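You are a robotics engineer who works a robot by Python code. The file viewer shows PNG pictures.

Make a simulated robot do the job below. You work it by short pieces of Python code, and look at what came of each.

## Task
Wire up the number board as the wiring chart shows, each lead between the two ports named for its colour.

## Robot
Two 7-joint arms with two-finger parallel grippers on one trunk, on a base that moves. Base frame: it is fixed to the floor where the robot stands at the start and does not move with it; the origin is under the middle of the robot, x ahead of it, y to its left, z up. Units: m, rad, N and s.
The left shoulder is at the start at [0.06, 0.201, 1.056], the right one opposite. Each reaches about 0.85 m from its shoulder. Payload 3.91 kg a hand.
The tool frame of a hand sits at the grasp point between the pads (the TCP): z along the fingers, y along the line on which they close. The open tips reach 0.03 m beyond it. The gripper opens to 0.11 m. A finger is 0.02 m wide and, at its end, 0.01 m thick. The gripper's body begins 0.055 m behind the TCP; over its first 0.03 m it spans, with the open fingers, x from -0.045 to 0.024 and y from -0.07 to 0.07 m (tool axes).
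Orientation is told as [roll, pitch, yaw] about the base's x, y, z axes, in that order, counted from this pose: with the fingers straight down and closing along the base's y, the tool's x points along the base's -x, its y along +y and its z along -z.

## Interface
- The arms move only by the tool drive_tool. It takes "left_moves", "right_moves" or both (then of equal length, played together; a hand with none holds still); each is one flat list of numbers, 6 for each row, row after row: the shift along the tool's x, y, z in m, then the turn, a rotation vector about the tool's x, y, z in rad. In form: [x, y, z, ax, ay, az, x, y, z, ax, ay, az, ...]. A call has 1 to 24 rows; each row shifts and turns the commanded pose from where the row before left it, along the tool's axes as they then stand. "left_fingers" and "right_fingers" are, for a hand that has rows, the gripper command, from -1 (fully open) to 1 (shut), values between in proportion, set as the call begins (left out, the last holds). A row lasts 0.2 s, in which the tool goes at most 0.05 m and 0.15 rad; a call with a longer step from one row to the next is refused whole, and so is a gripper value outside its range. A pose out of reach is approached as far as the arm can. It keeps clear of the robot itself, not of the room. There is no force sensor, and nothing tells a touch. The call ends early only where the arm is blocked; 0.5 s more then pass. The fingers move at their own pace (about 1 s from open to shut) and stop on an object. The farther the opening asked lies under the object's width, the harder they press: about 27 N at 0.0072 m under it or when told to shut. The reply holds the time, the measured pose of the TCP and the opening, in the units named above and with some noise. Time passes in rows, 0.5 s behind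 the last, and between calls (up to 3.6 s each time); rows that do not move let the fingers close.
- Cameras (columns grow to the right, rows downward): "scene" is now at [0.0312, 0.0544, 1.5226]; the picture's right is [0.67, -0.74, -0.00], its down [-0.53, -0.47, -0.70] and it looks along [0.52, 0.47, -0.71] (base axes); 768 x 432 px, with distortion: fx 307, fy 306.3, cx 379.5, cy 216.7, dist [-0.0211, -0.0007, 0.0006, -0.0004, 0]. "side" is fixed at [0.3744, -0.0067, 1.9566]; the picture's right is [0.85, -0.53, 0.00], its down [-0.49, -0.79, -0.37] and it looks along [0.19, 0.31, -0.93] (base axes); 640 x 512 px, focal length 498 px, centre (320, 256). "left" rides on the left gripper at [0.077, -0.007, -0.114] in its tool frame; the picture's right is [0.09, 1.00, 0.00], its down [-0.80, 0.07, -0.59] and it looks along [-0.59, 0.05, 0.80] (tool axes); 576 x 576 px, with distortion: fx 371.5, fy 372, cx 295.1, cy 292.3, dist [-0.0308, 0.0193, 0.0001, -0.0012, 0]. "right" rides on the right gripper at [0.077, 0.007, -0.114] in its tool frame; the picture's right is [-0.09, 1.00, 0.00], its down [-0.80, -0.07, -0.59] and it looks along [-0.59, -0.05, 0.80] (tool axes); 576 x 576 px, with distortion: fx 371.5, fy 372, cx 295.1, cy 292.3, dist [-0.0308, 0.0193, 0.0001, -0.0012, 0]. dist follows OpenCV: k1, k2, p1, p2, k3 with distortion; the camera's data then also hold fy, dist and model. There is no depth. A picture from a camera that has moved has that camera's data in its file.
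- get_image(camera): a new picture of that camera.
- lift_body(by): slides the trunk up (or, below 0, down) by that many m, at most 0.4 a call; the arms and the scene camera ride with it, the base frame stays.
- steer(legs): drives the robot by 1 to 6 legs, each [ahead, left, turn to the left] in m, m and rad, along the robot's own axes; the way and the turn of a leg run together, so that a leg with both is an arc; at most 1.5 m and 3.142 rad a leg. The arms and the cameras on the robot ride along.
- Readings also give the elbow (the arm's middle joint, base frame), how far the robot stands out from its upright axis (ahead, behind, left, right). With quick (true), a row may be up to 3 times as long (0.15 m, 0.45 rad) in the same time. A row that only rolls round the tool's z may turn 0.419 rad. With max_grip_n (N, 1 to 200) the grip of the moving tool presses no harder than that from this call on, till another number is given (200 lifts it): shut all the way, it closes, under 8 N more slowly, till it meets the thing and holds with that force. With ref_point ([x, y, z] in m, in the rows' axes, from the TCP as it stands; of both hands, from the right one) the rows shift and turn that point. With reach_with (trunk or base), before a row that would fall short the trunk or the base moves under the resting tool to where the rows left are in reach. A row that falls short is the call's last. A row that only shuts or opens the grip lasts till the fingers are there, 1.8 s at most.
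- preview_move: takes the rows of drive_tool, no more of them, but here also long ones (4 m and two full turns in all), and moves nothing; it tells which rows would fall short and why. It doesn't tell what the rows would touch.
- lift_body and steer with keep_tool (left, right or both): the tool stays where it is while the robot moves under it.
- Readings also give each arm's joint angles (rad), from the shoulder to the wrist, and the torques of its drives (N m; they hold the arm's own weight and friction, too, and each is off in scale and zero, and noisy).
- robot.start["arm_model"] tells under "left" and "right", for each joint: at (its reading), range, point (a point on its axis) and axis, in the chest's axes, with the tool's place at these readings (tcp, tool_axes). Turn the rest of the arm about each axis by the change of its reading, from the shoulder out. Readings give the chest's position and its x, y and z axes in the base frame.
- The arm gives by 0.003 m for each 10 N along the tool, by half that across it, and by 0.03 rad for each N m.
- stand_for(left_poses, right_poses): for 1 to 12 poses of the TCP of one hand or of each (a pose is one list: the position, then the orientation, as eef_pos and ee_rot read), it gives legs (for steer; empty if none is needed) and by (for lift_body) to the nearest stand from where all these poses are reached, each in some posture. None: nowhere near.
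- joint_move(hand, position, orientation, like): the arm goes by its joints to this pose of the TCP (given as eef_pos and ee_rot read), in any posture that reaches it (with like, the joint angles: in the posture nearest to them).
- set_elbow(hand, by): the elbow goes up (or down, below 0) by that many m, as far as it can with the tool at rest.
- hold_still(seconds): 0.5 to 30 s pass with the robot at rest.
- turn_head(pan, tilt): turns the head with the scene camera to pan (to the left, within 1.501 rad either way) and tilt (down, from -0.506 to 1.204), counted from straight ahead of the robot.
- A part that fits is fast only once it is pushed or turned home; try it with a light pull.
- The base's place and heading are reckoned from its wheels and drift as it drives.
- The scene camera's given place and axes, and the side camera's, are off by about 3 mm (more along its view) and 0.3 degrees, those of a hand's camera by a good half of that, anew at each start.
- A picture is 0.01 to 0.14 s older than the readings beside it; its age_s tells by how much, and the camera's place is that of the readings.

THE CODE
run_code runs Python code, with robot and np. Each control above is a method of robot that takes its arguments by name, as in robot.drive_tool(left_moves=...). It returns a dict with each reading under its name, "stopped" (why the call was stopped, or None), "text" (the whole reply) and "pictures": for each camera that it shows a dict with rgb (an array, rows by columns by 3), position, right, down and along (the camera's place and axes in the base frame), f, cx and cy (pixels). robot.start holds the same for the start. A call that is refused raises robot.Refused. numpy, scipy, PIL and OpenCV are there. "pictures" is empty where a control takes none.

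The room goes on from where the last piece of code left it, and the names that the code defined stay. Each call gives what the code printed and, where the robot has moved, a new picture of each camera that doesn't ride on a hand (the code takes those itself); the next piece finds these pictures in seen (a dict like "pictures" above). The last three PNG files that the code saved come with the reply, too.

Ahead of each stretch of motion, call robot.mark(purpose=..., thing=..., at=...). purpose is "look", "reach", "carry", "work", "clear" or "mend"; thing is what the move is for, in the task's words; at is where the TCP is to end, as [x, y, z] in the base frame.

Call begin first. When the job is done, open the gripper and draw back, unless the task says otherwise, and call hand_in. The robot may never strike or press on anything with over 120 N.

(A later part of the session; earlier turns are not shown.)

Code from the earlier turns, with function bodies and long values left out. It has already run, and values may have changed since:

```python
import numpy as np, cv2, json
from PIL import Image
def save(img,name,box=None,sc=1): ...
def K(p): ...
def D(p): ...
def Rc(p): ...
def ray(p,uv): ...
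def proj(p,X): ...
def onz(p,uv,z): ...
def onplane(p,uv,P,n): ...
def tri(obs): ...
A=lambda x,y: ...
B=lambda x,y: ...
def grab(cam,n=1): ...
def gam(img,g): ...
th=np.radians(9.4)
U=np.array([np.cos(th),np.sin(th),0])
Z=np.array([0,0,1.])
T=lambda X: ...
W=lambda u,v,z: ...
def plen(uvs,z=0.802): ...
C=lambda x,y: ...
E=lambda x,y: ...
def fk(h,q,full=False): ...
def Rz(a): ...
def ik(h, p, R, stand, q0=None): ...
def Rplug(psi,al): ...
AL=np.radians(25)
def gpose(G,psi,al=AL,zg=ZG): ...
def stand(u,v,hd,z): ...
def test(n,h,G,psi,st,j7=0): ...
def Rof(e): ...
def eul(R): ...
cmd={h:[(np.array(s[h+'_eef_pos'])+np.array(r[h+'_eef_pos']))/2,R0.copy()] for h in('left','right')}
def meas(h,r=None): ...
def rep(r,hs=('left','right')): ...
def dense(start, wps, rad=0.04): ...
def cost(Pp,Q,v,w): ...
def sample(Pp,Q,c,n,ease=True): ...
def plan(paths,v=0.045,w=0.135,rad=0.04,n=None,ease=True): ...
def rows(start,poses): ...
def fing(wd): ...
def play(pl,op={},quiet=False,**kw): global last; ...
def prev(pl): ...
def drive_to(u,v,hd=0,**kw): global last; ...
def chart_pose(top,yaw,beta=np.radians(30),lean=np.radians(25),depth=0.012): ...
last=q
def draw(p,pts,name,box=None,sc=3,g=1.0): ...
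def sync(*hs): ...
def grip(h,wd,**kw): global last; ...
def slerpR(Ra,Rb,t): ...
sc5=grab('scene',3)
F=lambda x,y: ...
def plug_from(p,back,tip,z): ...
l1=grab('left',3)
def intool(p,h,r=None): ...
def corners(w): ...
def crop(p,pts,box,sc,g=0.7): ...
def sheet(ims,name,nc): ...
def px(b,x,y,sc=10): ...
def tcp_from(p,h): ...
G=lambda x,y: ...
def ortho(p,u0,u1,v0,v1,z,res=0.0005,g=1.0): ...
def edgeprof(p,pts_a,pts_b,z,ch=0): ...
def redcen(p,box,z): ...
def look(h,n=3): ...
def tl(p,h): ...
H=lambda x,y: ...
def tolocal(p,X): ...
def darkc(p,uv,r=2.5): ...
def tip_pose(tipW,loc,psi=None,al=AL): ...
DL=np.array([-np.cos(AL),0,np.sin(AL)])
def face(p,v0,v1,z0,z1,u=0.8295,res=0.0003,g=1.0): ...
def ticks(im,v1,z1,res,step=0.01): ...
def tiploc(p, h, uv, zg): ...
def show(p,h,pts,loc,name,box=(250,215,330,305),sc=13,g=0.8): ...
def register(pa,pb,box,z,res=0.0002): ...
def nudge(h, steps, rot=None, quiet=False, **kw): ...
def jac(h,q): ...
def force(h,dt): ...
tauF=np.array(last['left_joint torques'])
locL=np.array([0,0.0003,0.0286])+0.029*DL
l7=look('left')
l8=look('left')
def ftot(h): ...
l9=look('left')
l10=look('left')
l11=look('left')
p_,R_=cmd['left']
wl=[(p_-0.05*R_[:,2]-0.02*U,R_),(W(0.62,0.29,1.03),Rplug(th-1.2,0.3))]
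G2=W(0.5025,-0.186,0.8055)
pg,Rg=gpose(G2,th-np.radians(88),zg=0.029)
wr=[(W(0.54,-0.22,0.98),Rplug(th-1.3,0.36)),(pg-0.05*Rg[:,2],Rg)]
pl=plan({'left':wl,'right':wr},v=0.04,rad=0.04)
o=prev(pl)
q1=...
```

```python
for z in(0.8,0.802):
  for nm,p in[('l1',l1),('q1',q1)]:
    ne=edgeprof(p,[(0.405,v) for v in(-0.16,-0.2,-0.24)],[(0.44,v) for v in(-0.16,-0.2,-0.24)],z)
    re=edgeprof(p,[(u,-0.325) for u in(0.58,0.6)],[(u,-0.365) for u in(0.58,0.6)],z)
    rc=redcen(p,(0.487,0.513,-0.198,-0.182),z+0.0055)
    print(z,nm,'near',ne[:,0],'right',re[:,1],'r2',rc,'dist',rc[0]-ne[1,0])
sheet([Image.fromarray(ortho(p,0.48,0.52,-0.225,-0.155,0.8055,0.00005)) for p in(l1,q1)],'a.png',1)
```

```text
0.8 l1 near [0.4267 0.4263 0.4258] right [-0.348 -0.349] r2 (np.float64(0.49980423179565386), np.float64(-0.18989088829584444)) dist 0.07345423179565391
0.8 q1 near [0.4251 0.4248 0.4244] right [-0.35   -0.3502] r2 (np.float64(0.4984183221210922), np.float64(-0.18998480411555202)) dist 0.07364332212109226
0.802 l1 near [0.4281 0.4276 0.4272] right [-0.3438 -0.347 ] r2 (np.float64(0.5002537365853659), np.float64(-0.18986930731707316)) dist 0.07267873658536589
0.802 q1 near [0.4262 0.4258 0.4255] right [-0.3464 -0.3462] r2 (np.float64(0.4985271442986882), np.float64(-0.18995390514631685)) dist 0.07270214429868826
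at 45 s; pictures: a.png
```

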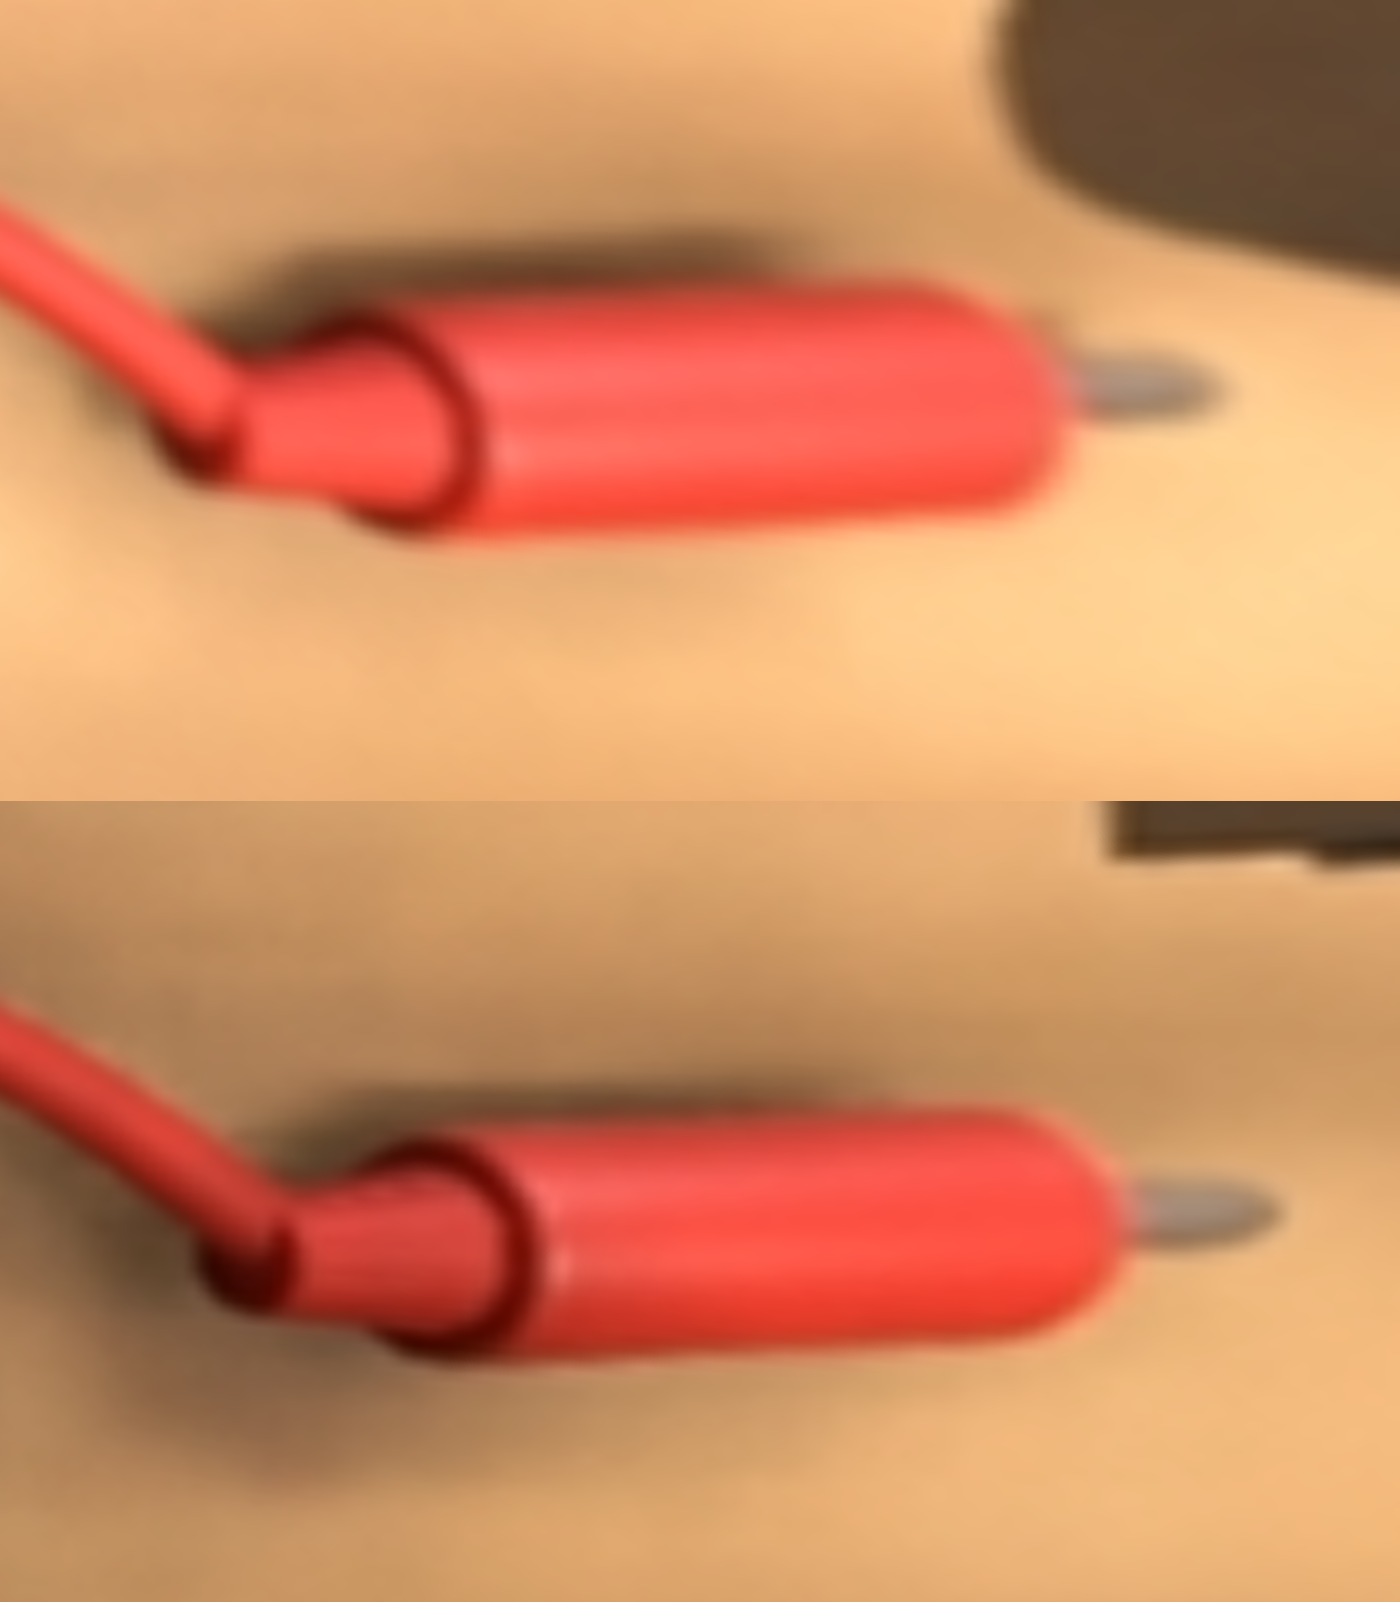

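```python
b=W(0.4988,-0.2050,0.8059);psi=th-np.radians(87.2);d=np.array([np.cos(psi),np.sin(psi),0])
cmd['right']=[q1['tcp'],q1['R']]
pg,Rg=gpose(b-0.015*d,psi,zg=0.0290)
pl=plan({'right':[(pg-0.015*Rg[:,2],Rg),(pg,Rg)]},v=0.02,rad=0.01);o=prev(pl)
robot.mark(purpose="reach",thing="red lead, second plug",at=[float(x) for x in pg])
play(pl)
q2=look('right')
for z in(0.8,0.802):
    ne=edgeprof(q2,[(0.405,v) for v in(-0.15,-0.16,-0.2)],[(0.44,v) for v in(-0.15,-0.16,-0.2)],z)
    rc=redcen(q2,(0.487,0.513,-0.198,-0.182),z+0.0055);print(z,ne[:,0],rc,rc[0]-ne[2,0])
draw(q2,[b],'a.png',None,2)
sheet([Image.fromarray(ortho(p,0.48,0.52,-0.225,-0.155,0.8055,0.00005)) for p in(q1,q2)],'b.png',1)
```

```text
4 rows: every row is in reach
t 46.3 stopped None base [0.1827, -0.0142, 0.158] chest [0.1868, -0.0124, 1.0576]
right T [ 0.5011 -0.1748  0.8323] dev mm [3.6 3.  0.1] rot mrad [ 1.  5. -4.] w 0.0299 
   q [-0.431, 0.859, 0.052, 2.176, -1.061, 0.869, 3.009] tau [-3.81, -11.47, 1.4, -1.08, -0.17, 0.47, 0.09]
right cam tcp [ 0.4987 -0.1783  0.8329] cam-cmd [ 1.3 -0.5  0.8] rot [ 0.8  4.6 -4.6]
0.8 [0.4255 0.4253 0.4249] (np.float64(0.4982162235590918), np.float64(-0.18982064816611682)) 0.07326622355909179
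0.802 [0.4269 0.4267 0.4263] (np.float64(0.4984491426265887), np.float64(-0.1898771837805124)) 0.07209914262658873
at 46 s; pictures: scene, side, a.png, b.png
```

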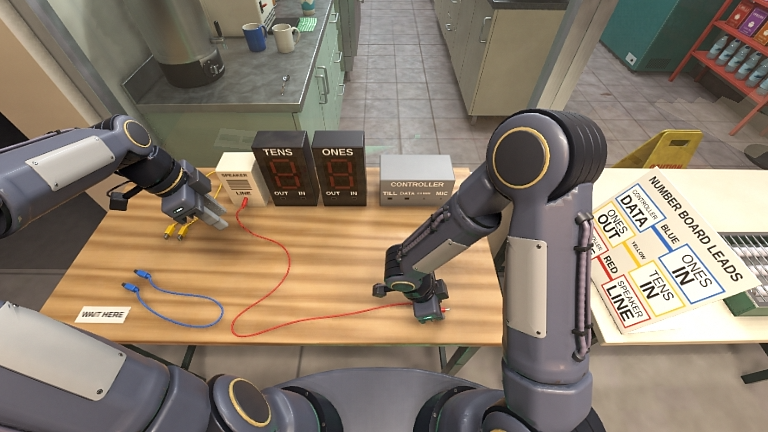

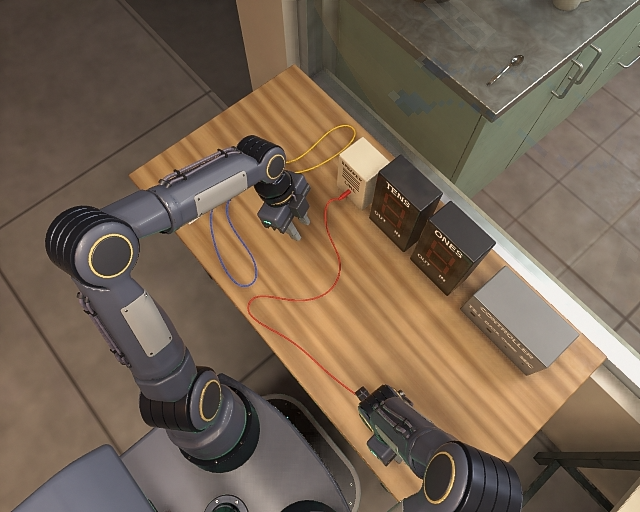

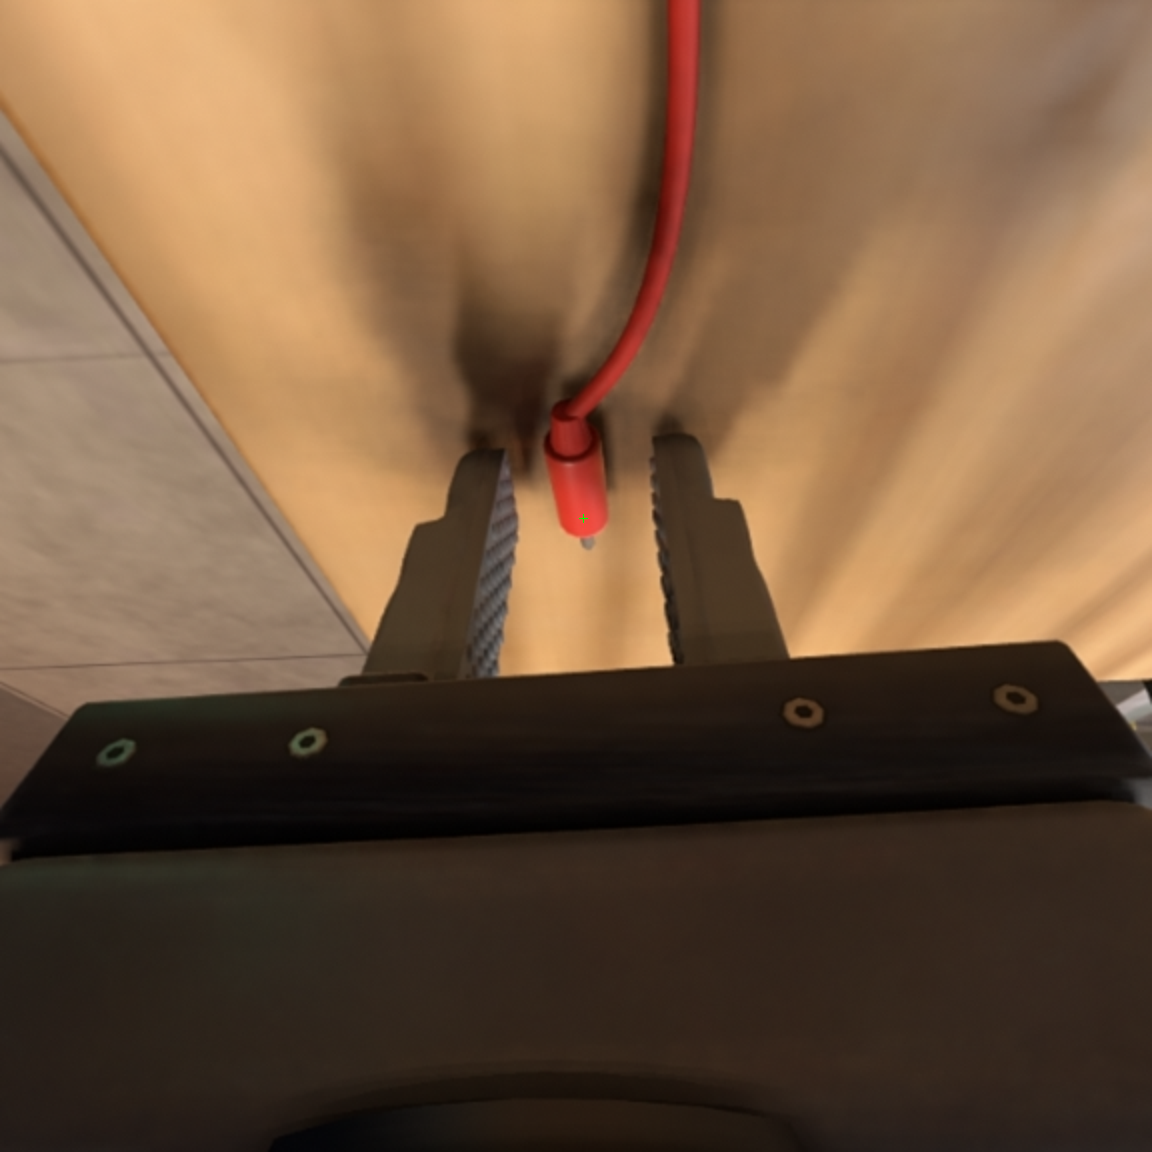

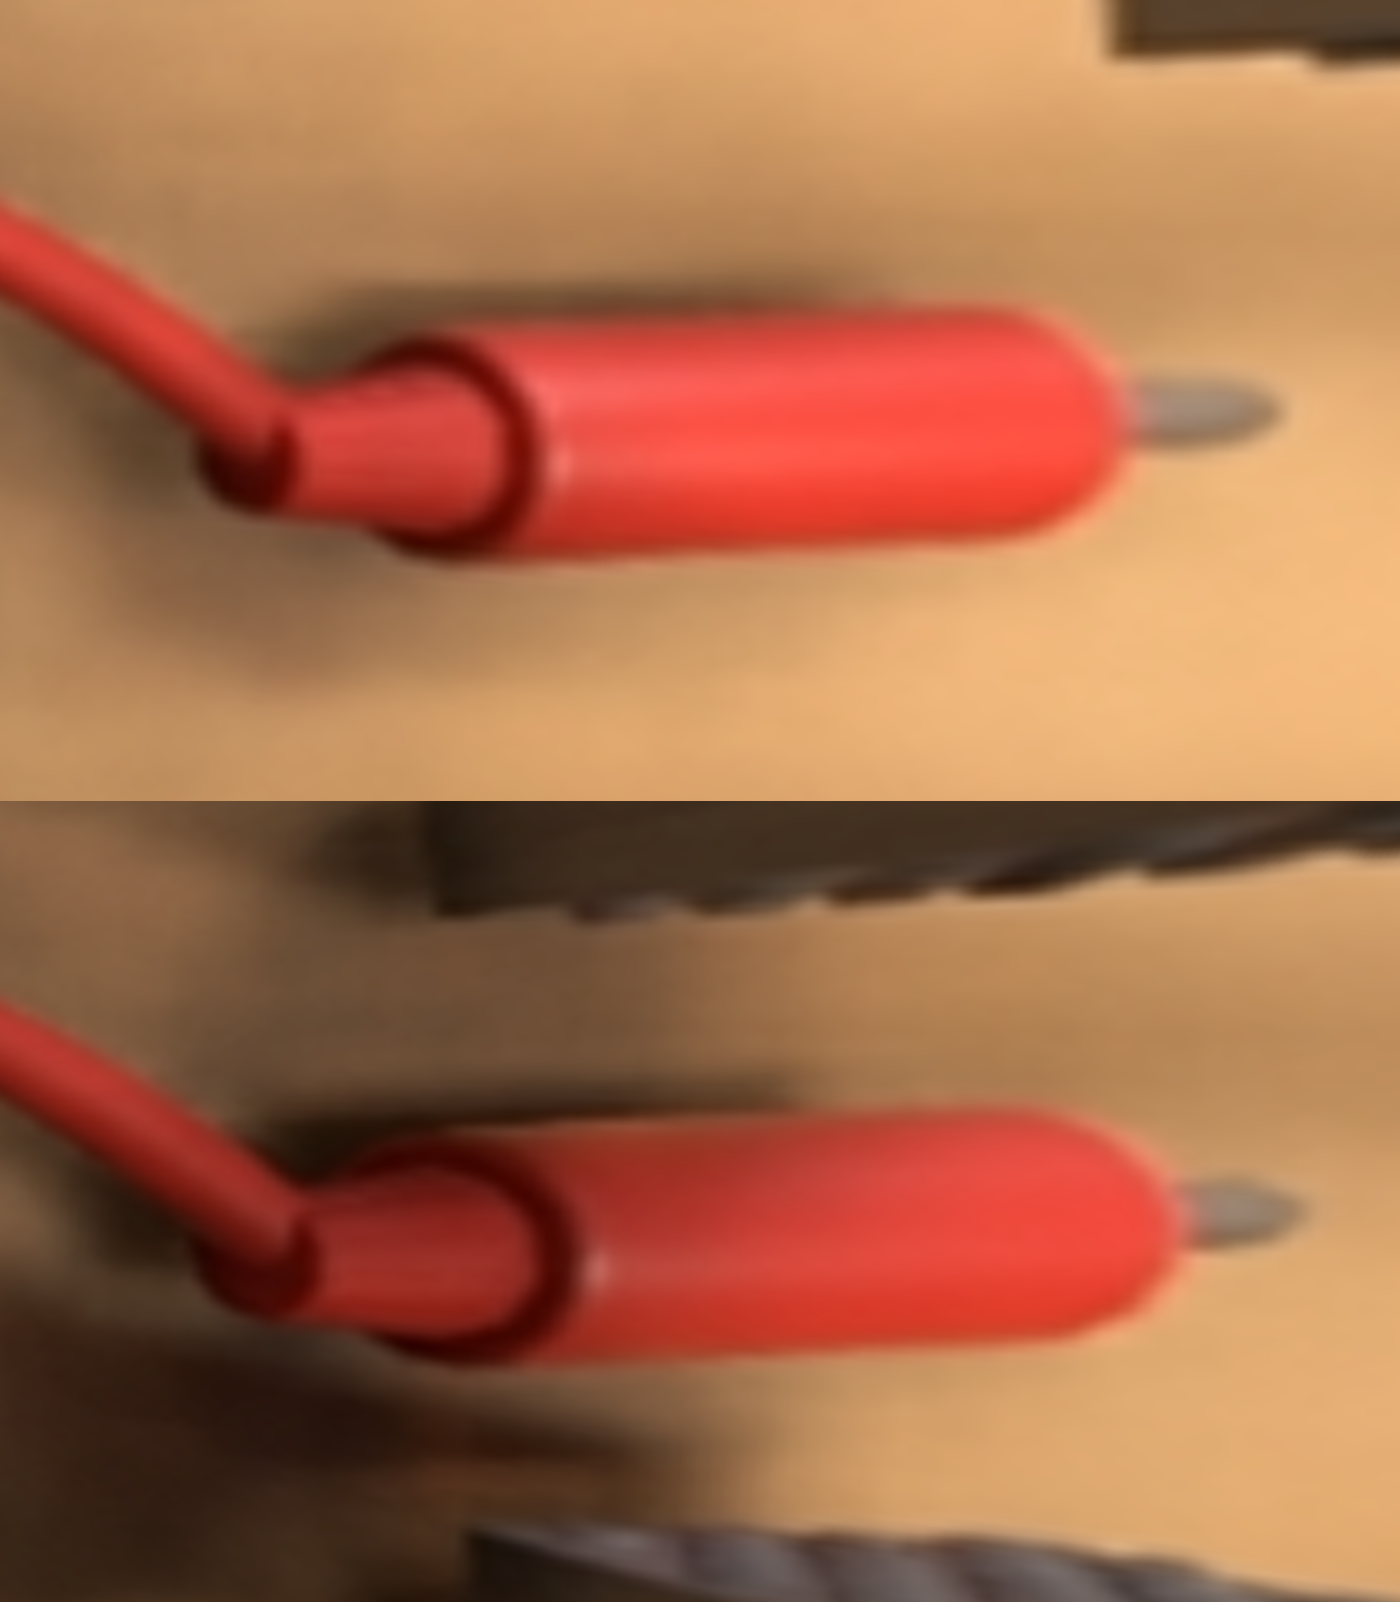

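```python
nudge('right',[(-0.5,0,-1.0),(0,0,0),(0,0,0),(0,0,0)],op={'right':0.0})
q3=look('right');draw(q3,[],'b.png',(250,190,330,290),12)
print(last['right_grip_width'])
```

```text
t 47.2 stopped None base [0.1827, -0.0142, 0.158] chest [0.1868, -0.0124, 1.0575]
right T [ 0.4999 -0.1756  0.8303] dev mm [ 3.   2.2 -0.9] rot mrad [ 1.  6. -2.] w 0.0104 
   q [-0.431, 0.864, 0.052, 2.176, -1.065, 0.866, 3.012] tau [-4.16, -11.29, 1.56, -1.26, -0.11, 0.62, 0.04]
dtau [-0.35  0.18  0.16 -0.18  0.06  0.15 -0.05] F~ [-0.2  0.3  1.2]
right cam tcp [ 0.4992 -0.1791  0.8315] cam-cmd [ 2.3 -1.3  0.3] rot [ 1.3  6.3 -3.3]
0.0104
at 47 s; pictures: scene, side, b.png
```

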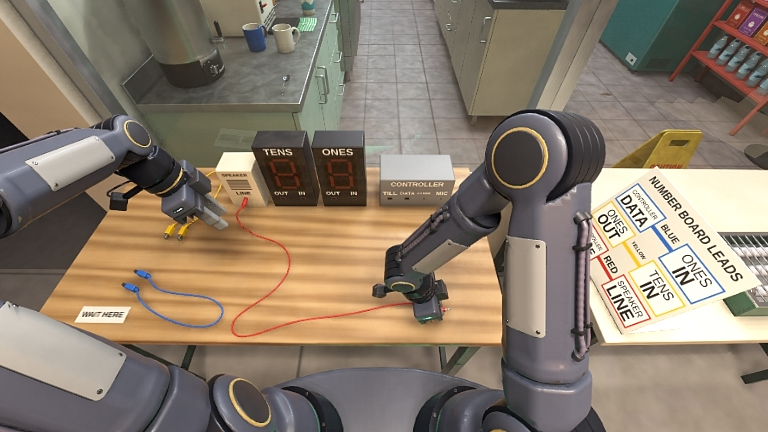

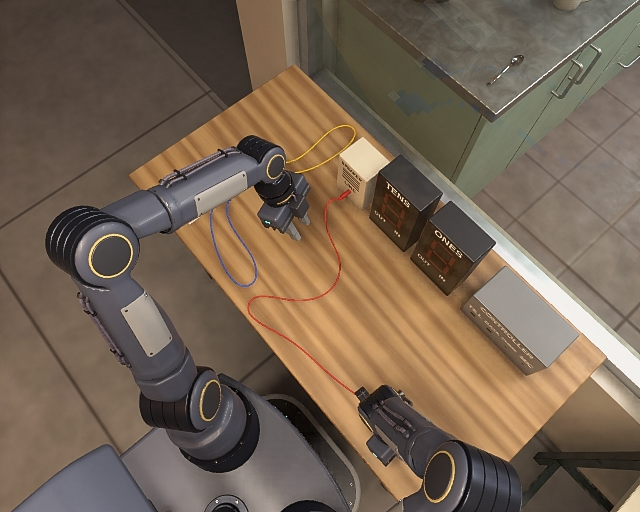

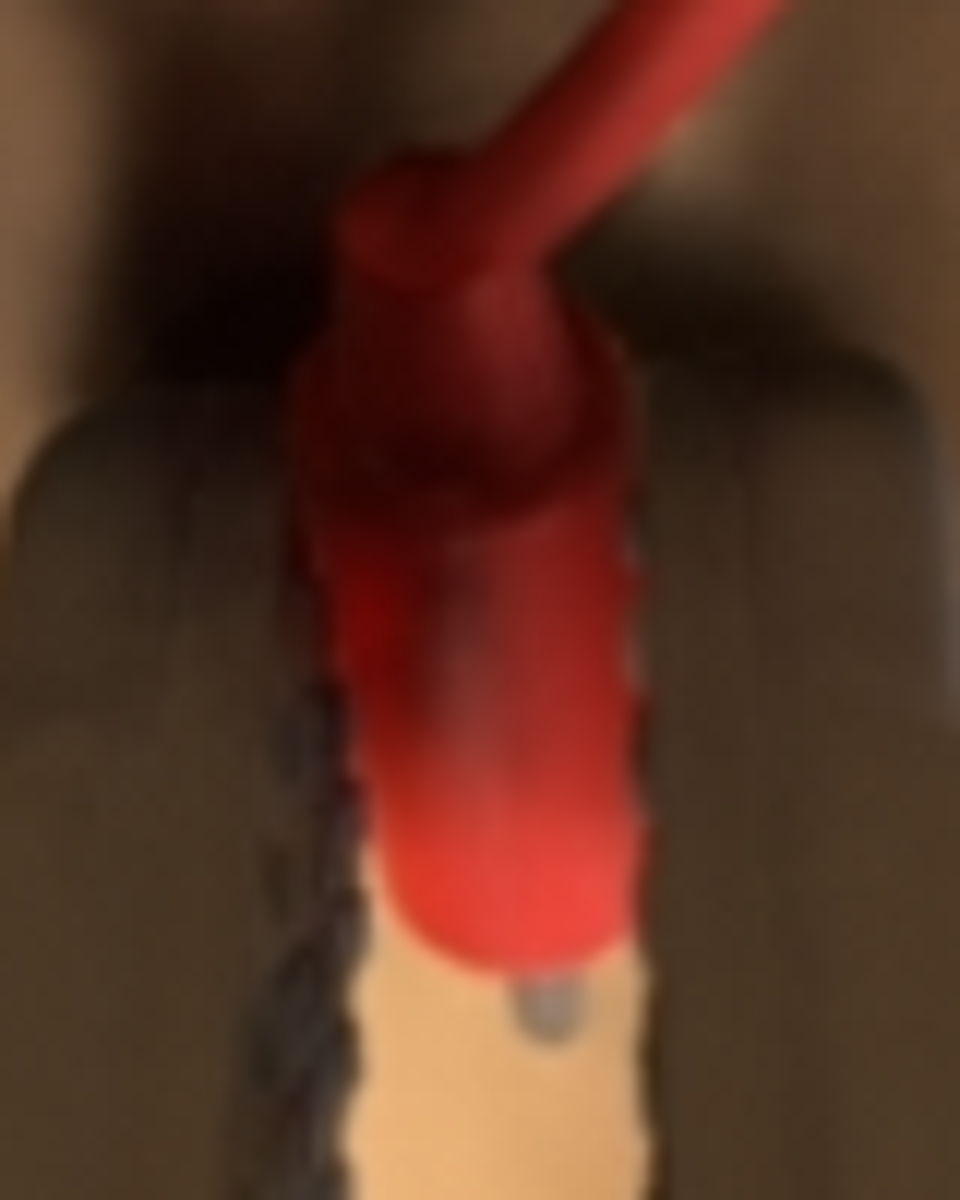

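```python
zgR=0.0287
e=tiploc(q3,'right',px((250,190),549,1012,12),zgR);print(e,(e-[0,0,zgR])@DL)
locR=e+0.0018*DL
CHIME=W(0.829,-0.1745,0.838)
cmd['right']=[q3['tcp'],q3['R']]
p_,R_=cmd['right']
wr=[(p_+0.045*Z+0.01*U,R_),(W(0.68,-0.175,0.885),Rplug(th-0.25,AL)),tip_pose(CHIME-0.03*U+0.002*Z,locR)]
pl=plan({'right':wr},v=0.04,rad=0.04);o=prev(pl)
robot.mark(purpose="carry",thing="red lead's plug to CONTROLLER CHIME",at=[float(x) for x in tip_pose(CHIME+0.014*U,locR)[0]])
if 'every row' in o['text']:
    play(pl);q4=look('right');draw(q4,[CHIME],'a.png',None,2)
    sheet([ticks(face(p,-0.29,0.01,0.785,0.885,res=0.0002,g=0.7),0.01,0.885,0.0002) for p in(q4,sc5)],'b.png',1)
    print('tip',T(q4['tcp']+q4['R']@locR))
```

```text
[-0.0244 -0.0001  0.0401] 0.026939735918606073
14 rows: every row is in reach
t 51.0 stopped None base [0.1827, -0.0142, 0.158] chest [0.1861, -0.0134, 1.0571]
right T [ 0.7589 -0.1682  0.8693] dev mm [0.8 6.2 3.3] rot mrad [-5.  2.  3.] w 0.0104 
   q [0.003, 0.869, 0.239, 1.66, -1.288, 0.571, 1.141] tau [-6.22, -16.14, 3.67, -3.94, -0.2, -0.13, 0.03]
right cam tcp [ 0.7617 -0.1696  0.8686] cam-cmd [3.6 4.8 2.6] rot [-3.8 -1.4 -0.1]
tip [ 0.8026 -0.1698  0.8427]
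at 51 s; pictures: scene, side, a.png, b.png
```

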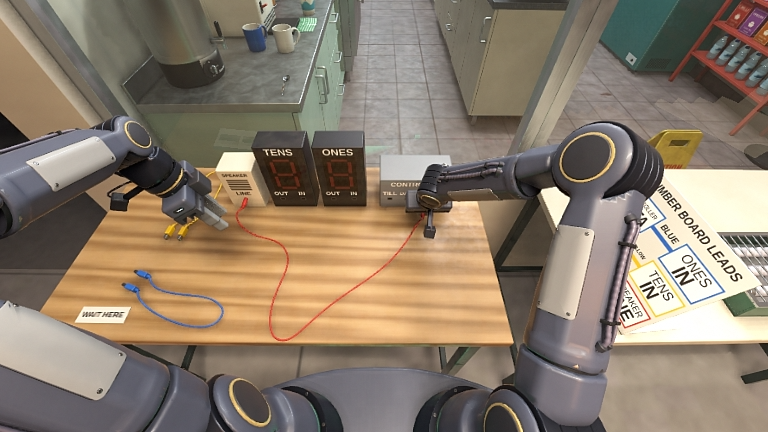

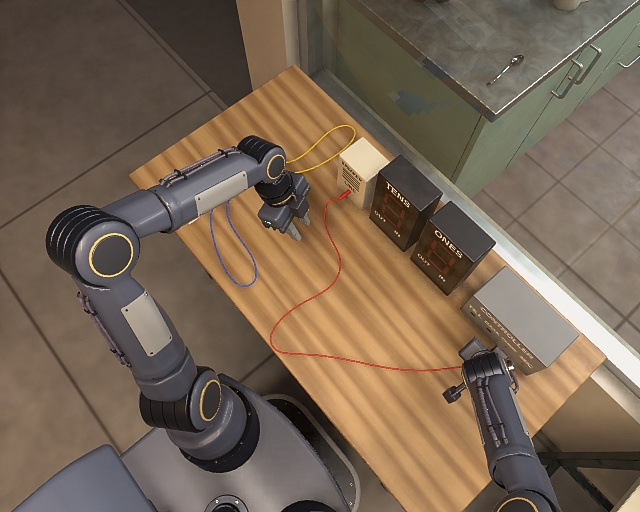

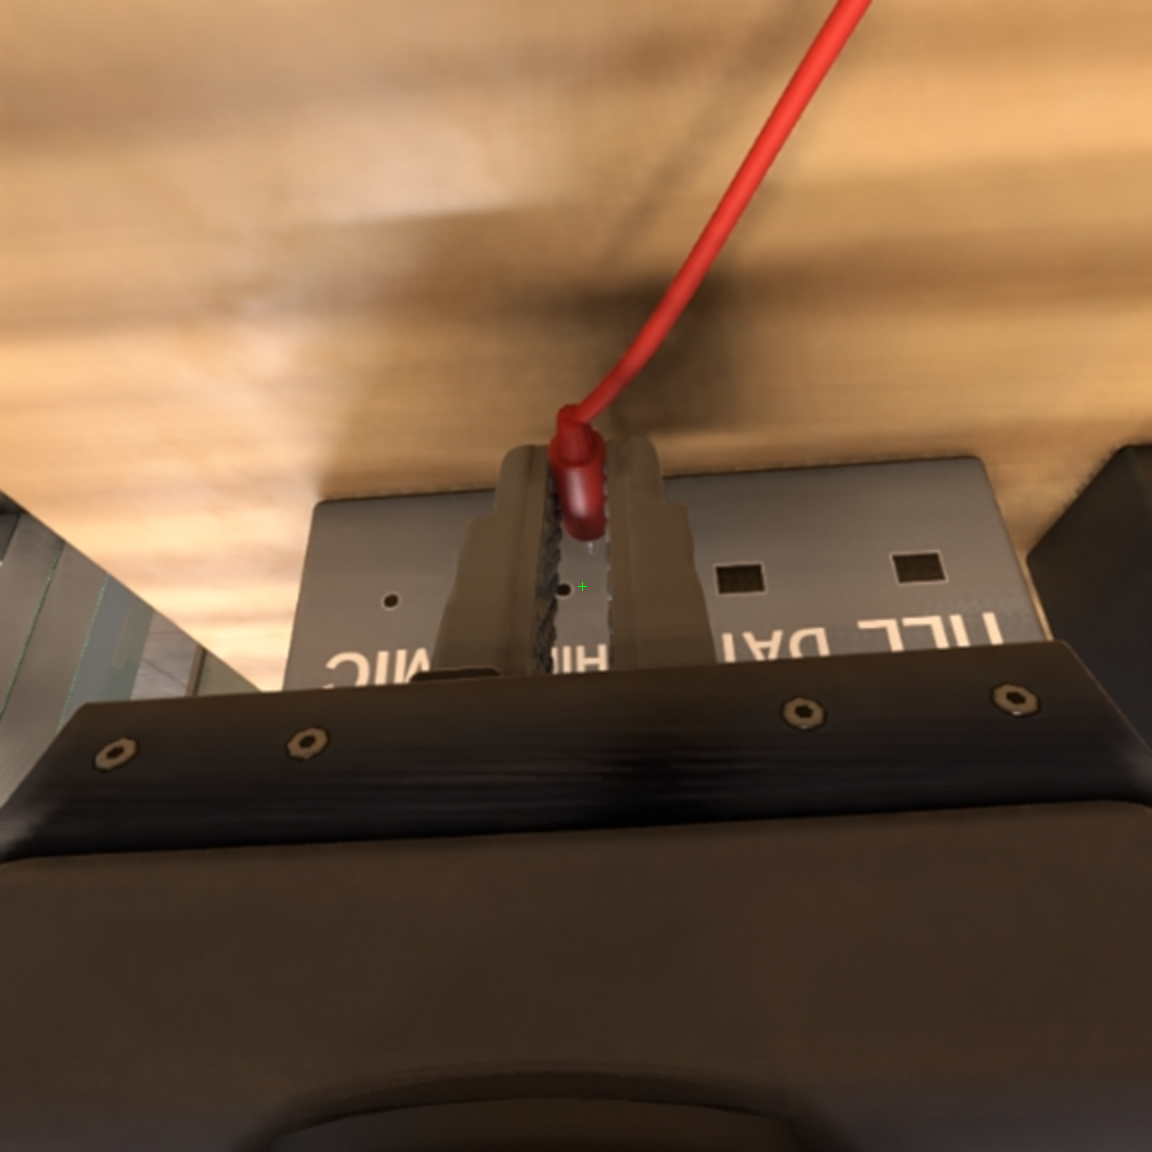

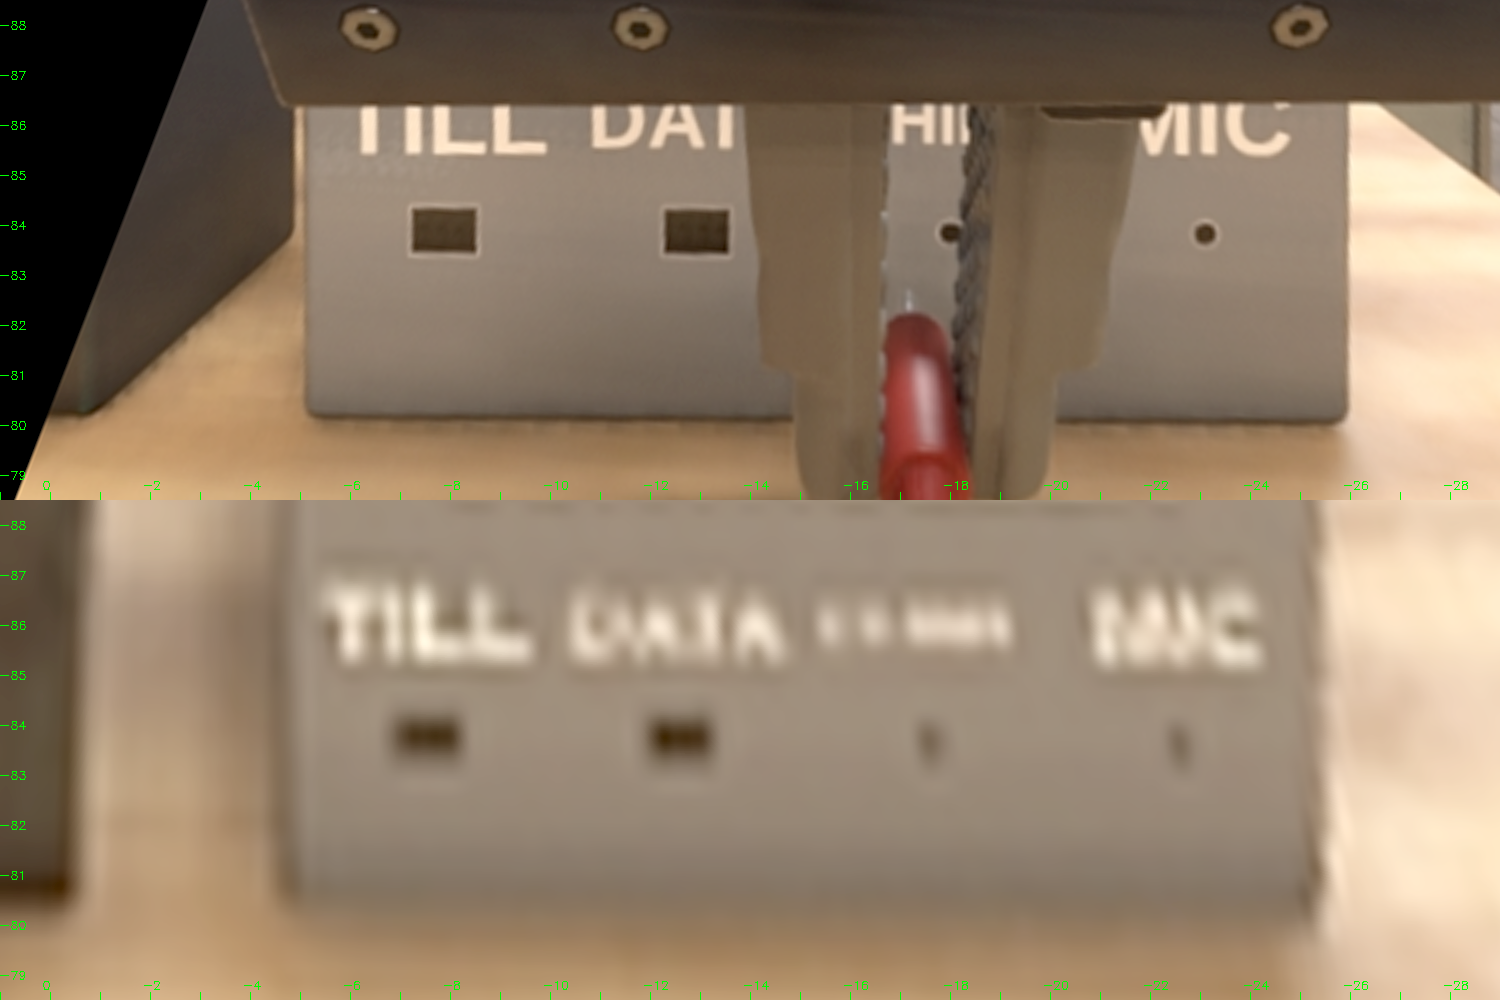

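```python
def blob(p,v,z,hw,hh,u=0.8285,res=0.0001):
    im=face(p,v-hw,v+hw,z-hh,z+hh,u=u,res=res).astype(float).sum(2);im=cv2.GaussianBlur(im,(0,0),1.5)
    cy,cx=np.array(im.shape)//2;lo=im[cy-12:cy+12,cx-12:cx+12].min()
    thr=lo+0.5*(np.percentile(im,85)-lo);n,lab,st,cen=cv2.connectedComponentsWithStats((im<thr).astype(np.uint8),connectivity=4)
    k=1+np.argmin(np.hypot(cen[1:,0]-cx,cen[1:,1]-cy)+1e3*(st[1:,4]<200));c=cen[k]
    return W(u,v+hw-c[0]*res,z+hh-c[1]*res),(st[k,2]*res*1000,st[k,3]*res*1000)
def solve(p,feats,u=0.8285):
    # feats: (model v, guess v, guess z, half size); gives the face's u, the ports' z and the shift in v, in this picture's frame
    pts=[]
    for mv,gv,gz,hs in feats:
        X,sz=blob(p,gv,gz,hs,hs*0.8,u);pts.append(T(X));print('  ',mv,T(X),np.round(sz,1))
    pts=np.array(pts);mv=np.array([f[0] for f in feats]);k,b0=np.polyfit(mv,pts[:,1],1);c=T(p['position']);zz=np.polyfit(mv,pts[:,2],1)
    print('   scale',k,'slope',zz[0])
    return lambda m:W(*(c+(np.array([u,k*m+b0,np.polyval(zz,m)])-c)/k))
port=solve(q4,[(0.1,-0.0788,0.839,0.011),(0.05,-0.1294,0.839,0.0095),(-0.05,-0.231,0.8385,0.005)])
CH=port(0);tip=q4['tcp']+q4['R']@locR;print(T(CH),T(tip))
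cmd['right']=[q4['tcp'],q4['R']]
play(plan({'right':[tip_pose(CH-0.006*U,locR)]},v=0.009))
q5=look('right');show(q5,'right',[CH],locR,'a.png',box=(255,215,335,305))
sheet([ticks(face(p,-0.27,-0.03,0.795,0.875,u=0.8285,res=0.0002,g=0.7),-0.03,0.875,0.0002) for p in(q4,q5)],'b.png',1)
port=solve(q5,[(0.1,-0.0795,0.839,0.011),(0.05,-0.1297,0.839,0.0095),(-0.05,-0.2305,0.839,0.006)])
print('port-tip',T(port(0)-q5['tcp']-q5['R']@locR)*1000)
```

```text
0.1 [ 0.8285 -0.0792  0.8395] [12.7  8.8]
   0.05 [ 0.8285 -0.1295  0.8392] [12.8  8.7]
   -0.05 [ 0.8285 -0.2306  0.8388] [3.9 3.8]
   scale 1.009351193012651 slope 0.004568270772256097
[ 0.8268 -0.1799  0.8399] [ 0.8026 -0.1698  0.8427]
t 52.2 stopped None base [0.1827, -0.0142, 0.158] chest [0.1862, -0.0134, 1.0571]
right T [ 0.7777 -0.1781  0.8655] dev mm [-2.2  1.6 -0.5] rot mrad [-5.  2.  3.] w 0.0104 
   q [0.038, 0.899, 0.255, 1.592, -1.25, 0.581, 1.056] tau [-6.18, -15.96, 3.41, -4.17, -0.31, -0.26, 0.11]
right cam tcp [ 0.7812 -0.1801  0.8651] cam-cmd [ 1.3 -0.3 -0.8] rot [-3.  -0.8  0.3]
   0.1 [ 0.8285 -0.0802  0.8403] [12.7  8.7]
   0.05 [ 0.8285 -0.13    0.8401] [12.8  8.7]
   -0.05 [ 0.8285 -0.2303  0.8396] [4.  3.6]
   scale 1.0010831741144979 slope 0.004853269497533332
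port-tip [6.1993 0.0815 0.7881]
at 52 s; pictures: scene, side, a.png, b.png
```

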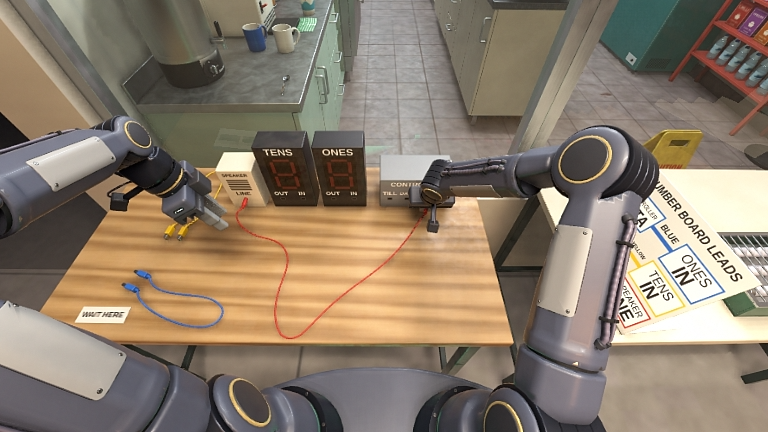

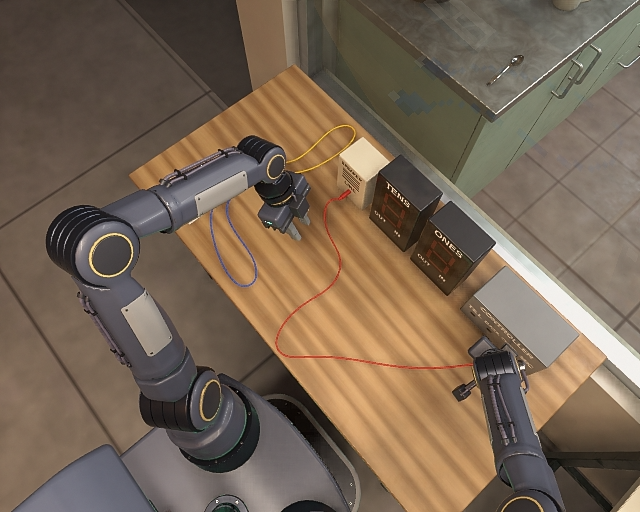

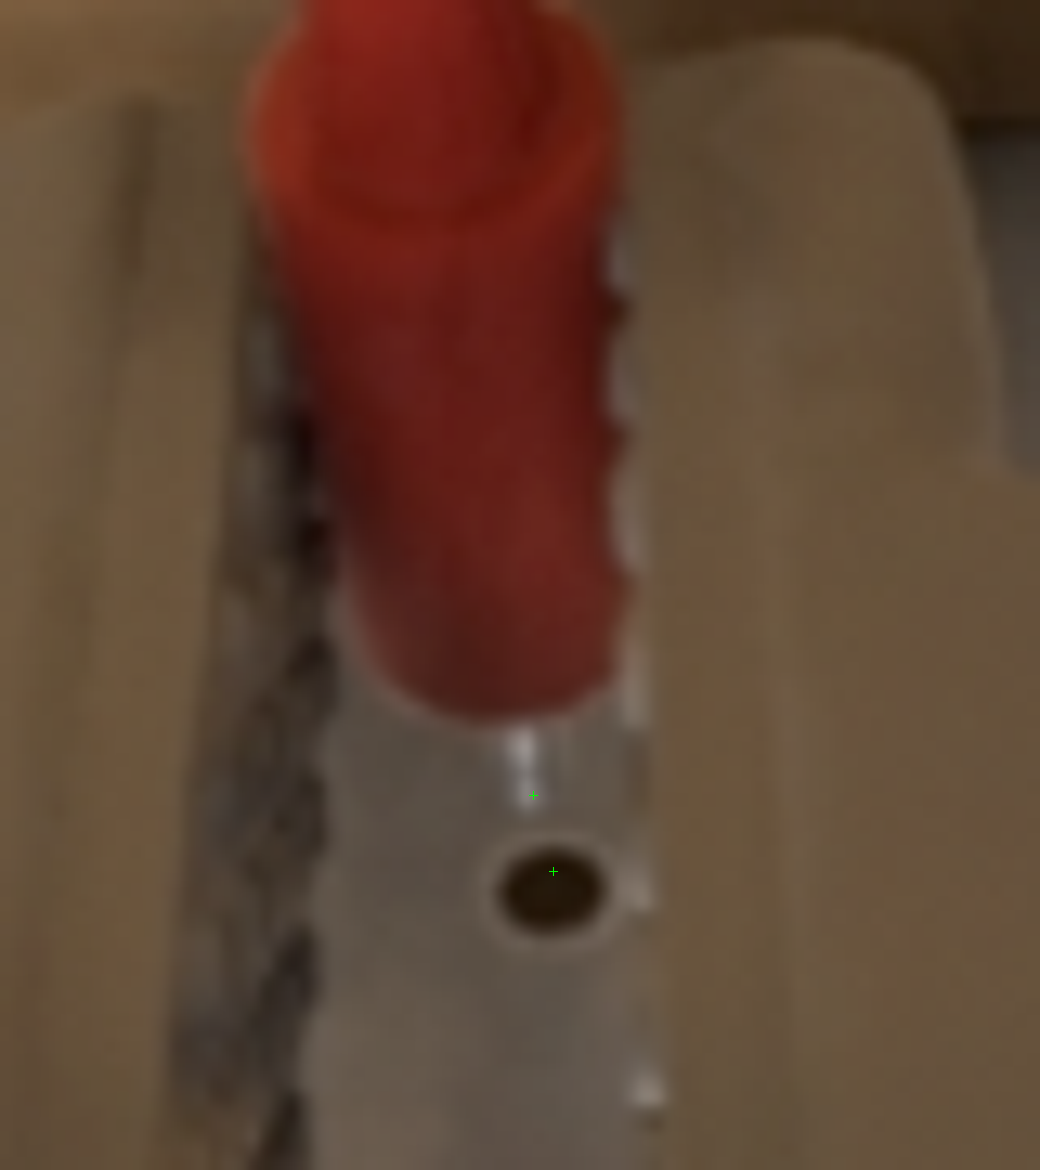

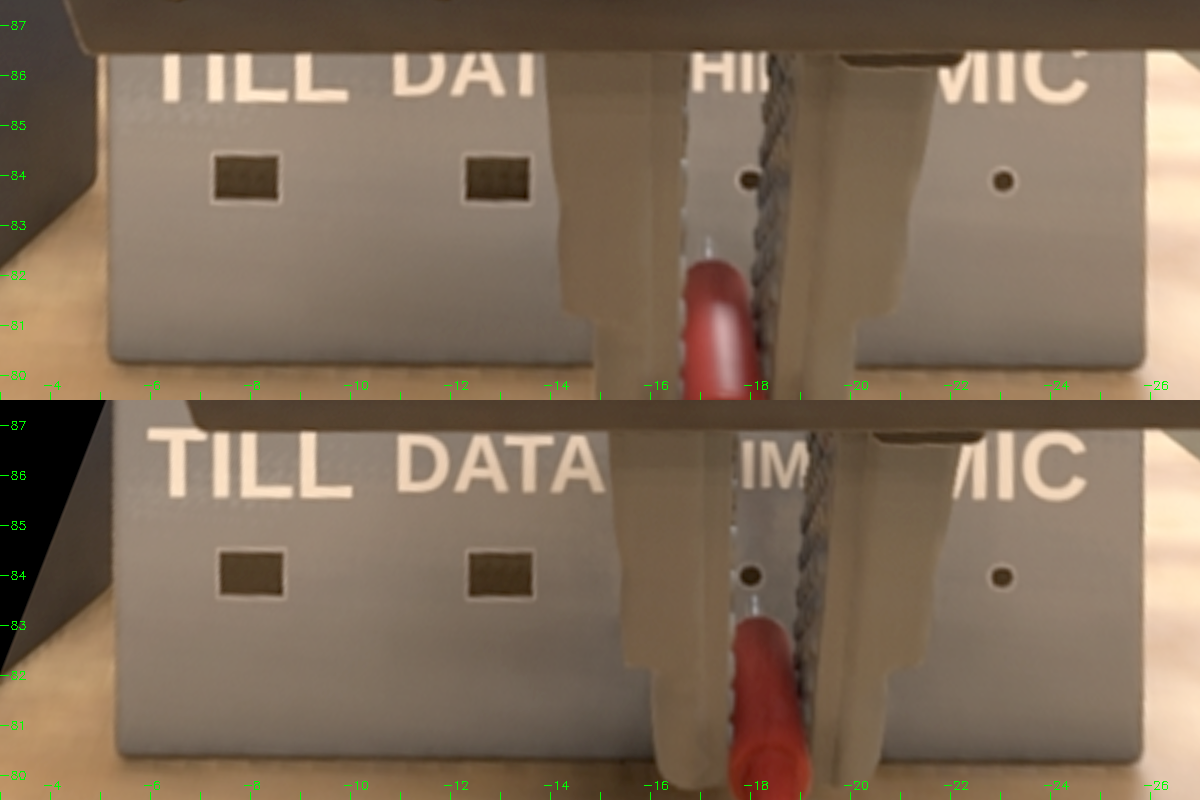

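```python
robot.mark(purpose="work",thing="red lead's plug into CONTROLLER CHIME",at=[float(x) for x in cmd['right'][0]+0.020*U])
tauF=np.array(last['right_joint torques'])
nudge('right',[(2.5,0.2,0.7),(2.5,0,0),(2.5,0,0),(2,0,0)])
q6=look('right');show(q6,'right',[],locR,'a.png',box=(255,215,335,305))
CF=[(0.1,-0.0802,0.840,0.011),(0.05,-0.130,0.840,0.0095),(-0.05,-0.2303,0.8396,0.006)]
port=solve(q6,CF);print('port-tip',T(port(0)-q6['tcp']-q6['R']@locR)*1000)
```

```text
t 53.3 stopped None base [0.1827, -0.0142, 0.158] chest [0.1861, -0.0134, 1.0571]
right T [ 0.7889 -0.179   0.8644] dev mm [-0.5  0.5 -2.3] rot mrad [5. 3. 1.] w 0.0104 
   q [0.052, 0.916, 0.272, 1.548, -1.22, 0.592, 1.011] tau [-5.79, -16.37, 3.72, -4.73, -0.31, -0.42, 0.05]
dtau [ 0.39 -0.41  0.31 -0.56  0.   -0.16 -0.06] F~ [0.9 0.1 0.3]
right cam tcp [ 0.7893 -0.1815  0.8637] cam-cmd [-0.1 -2.  -3. ] rot [ 6.5  0.7 -0. ]
   0.1 [ 0.8285 -0.0804  0.8374] [12.7  8.7]
   0.05 [ 0.8285 -0.1309  0.8371] [13.   8.8]
   -0.05 [ 0.8285 -0.2323  0.8366] [4.6 3.9]
   scale 1.0130489641723335 slope 0.005321043754224536
port-tip [-3.7035 -0.0394  0.4848]
at 53 s; pictures: scene, side, a.png
```

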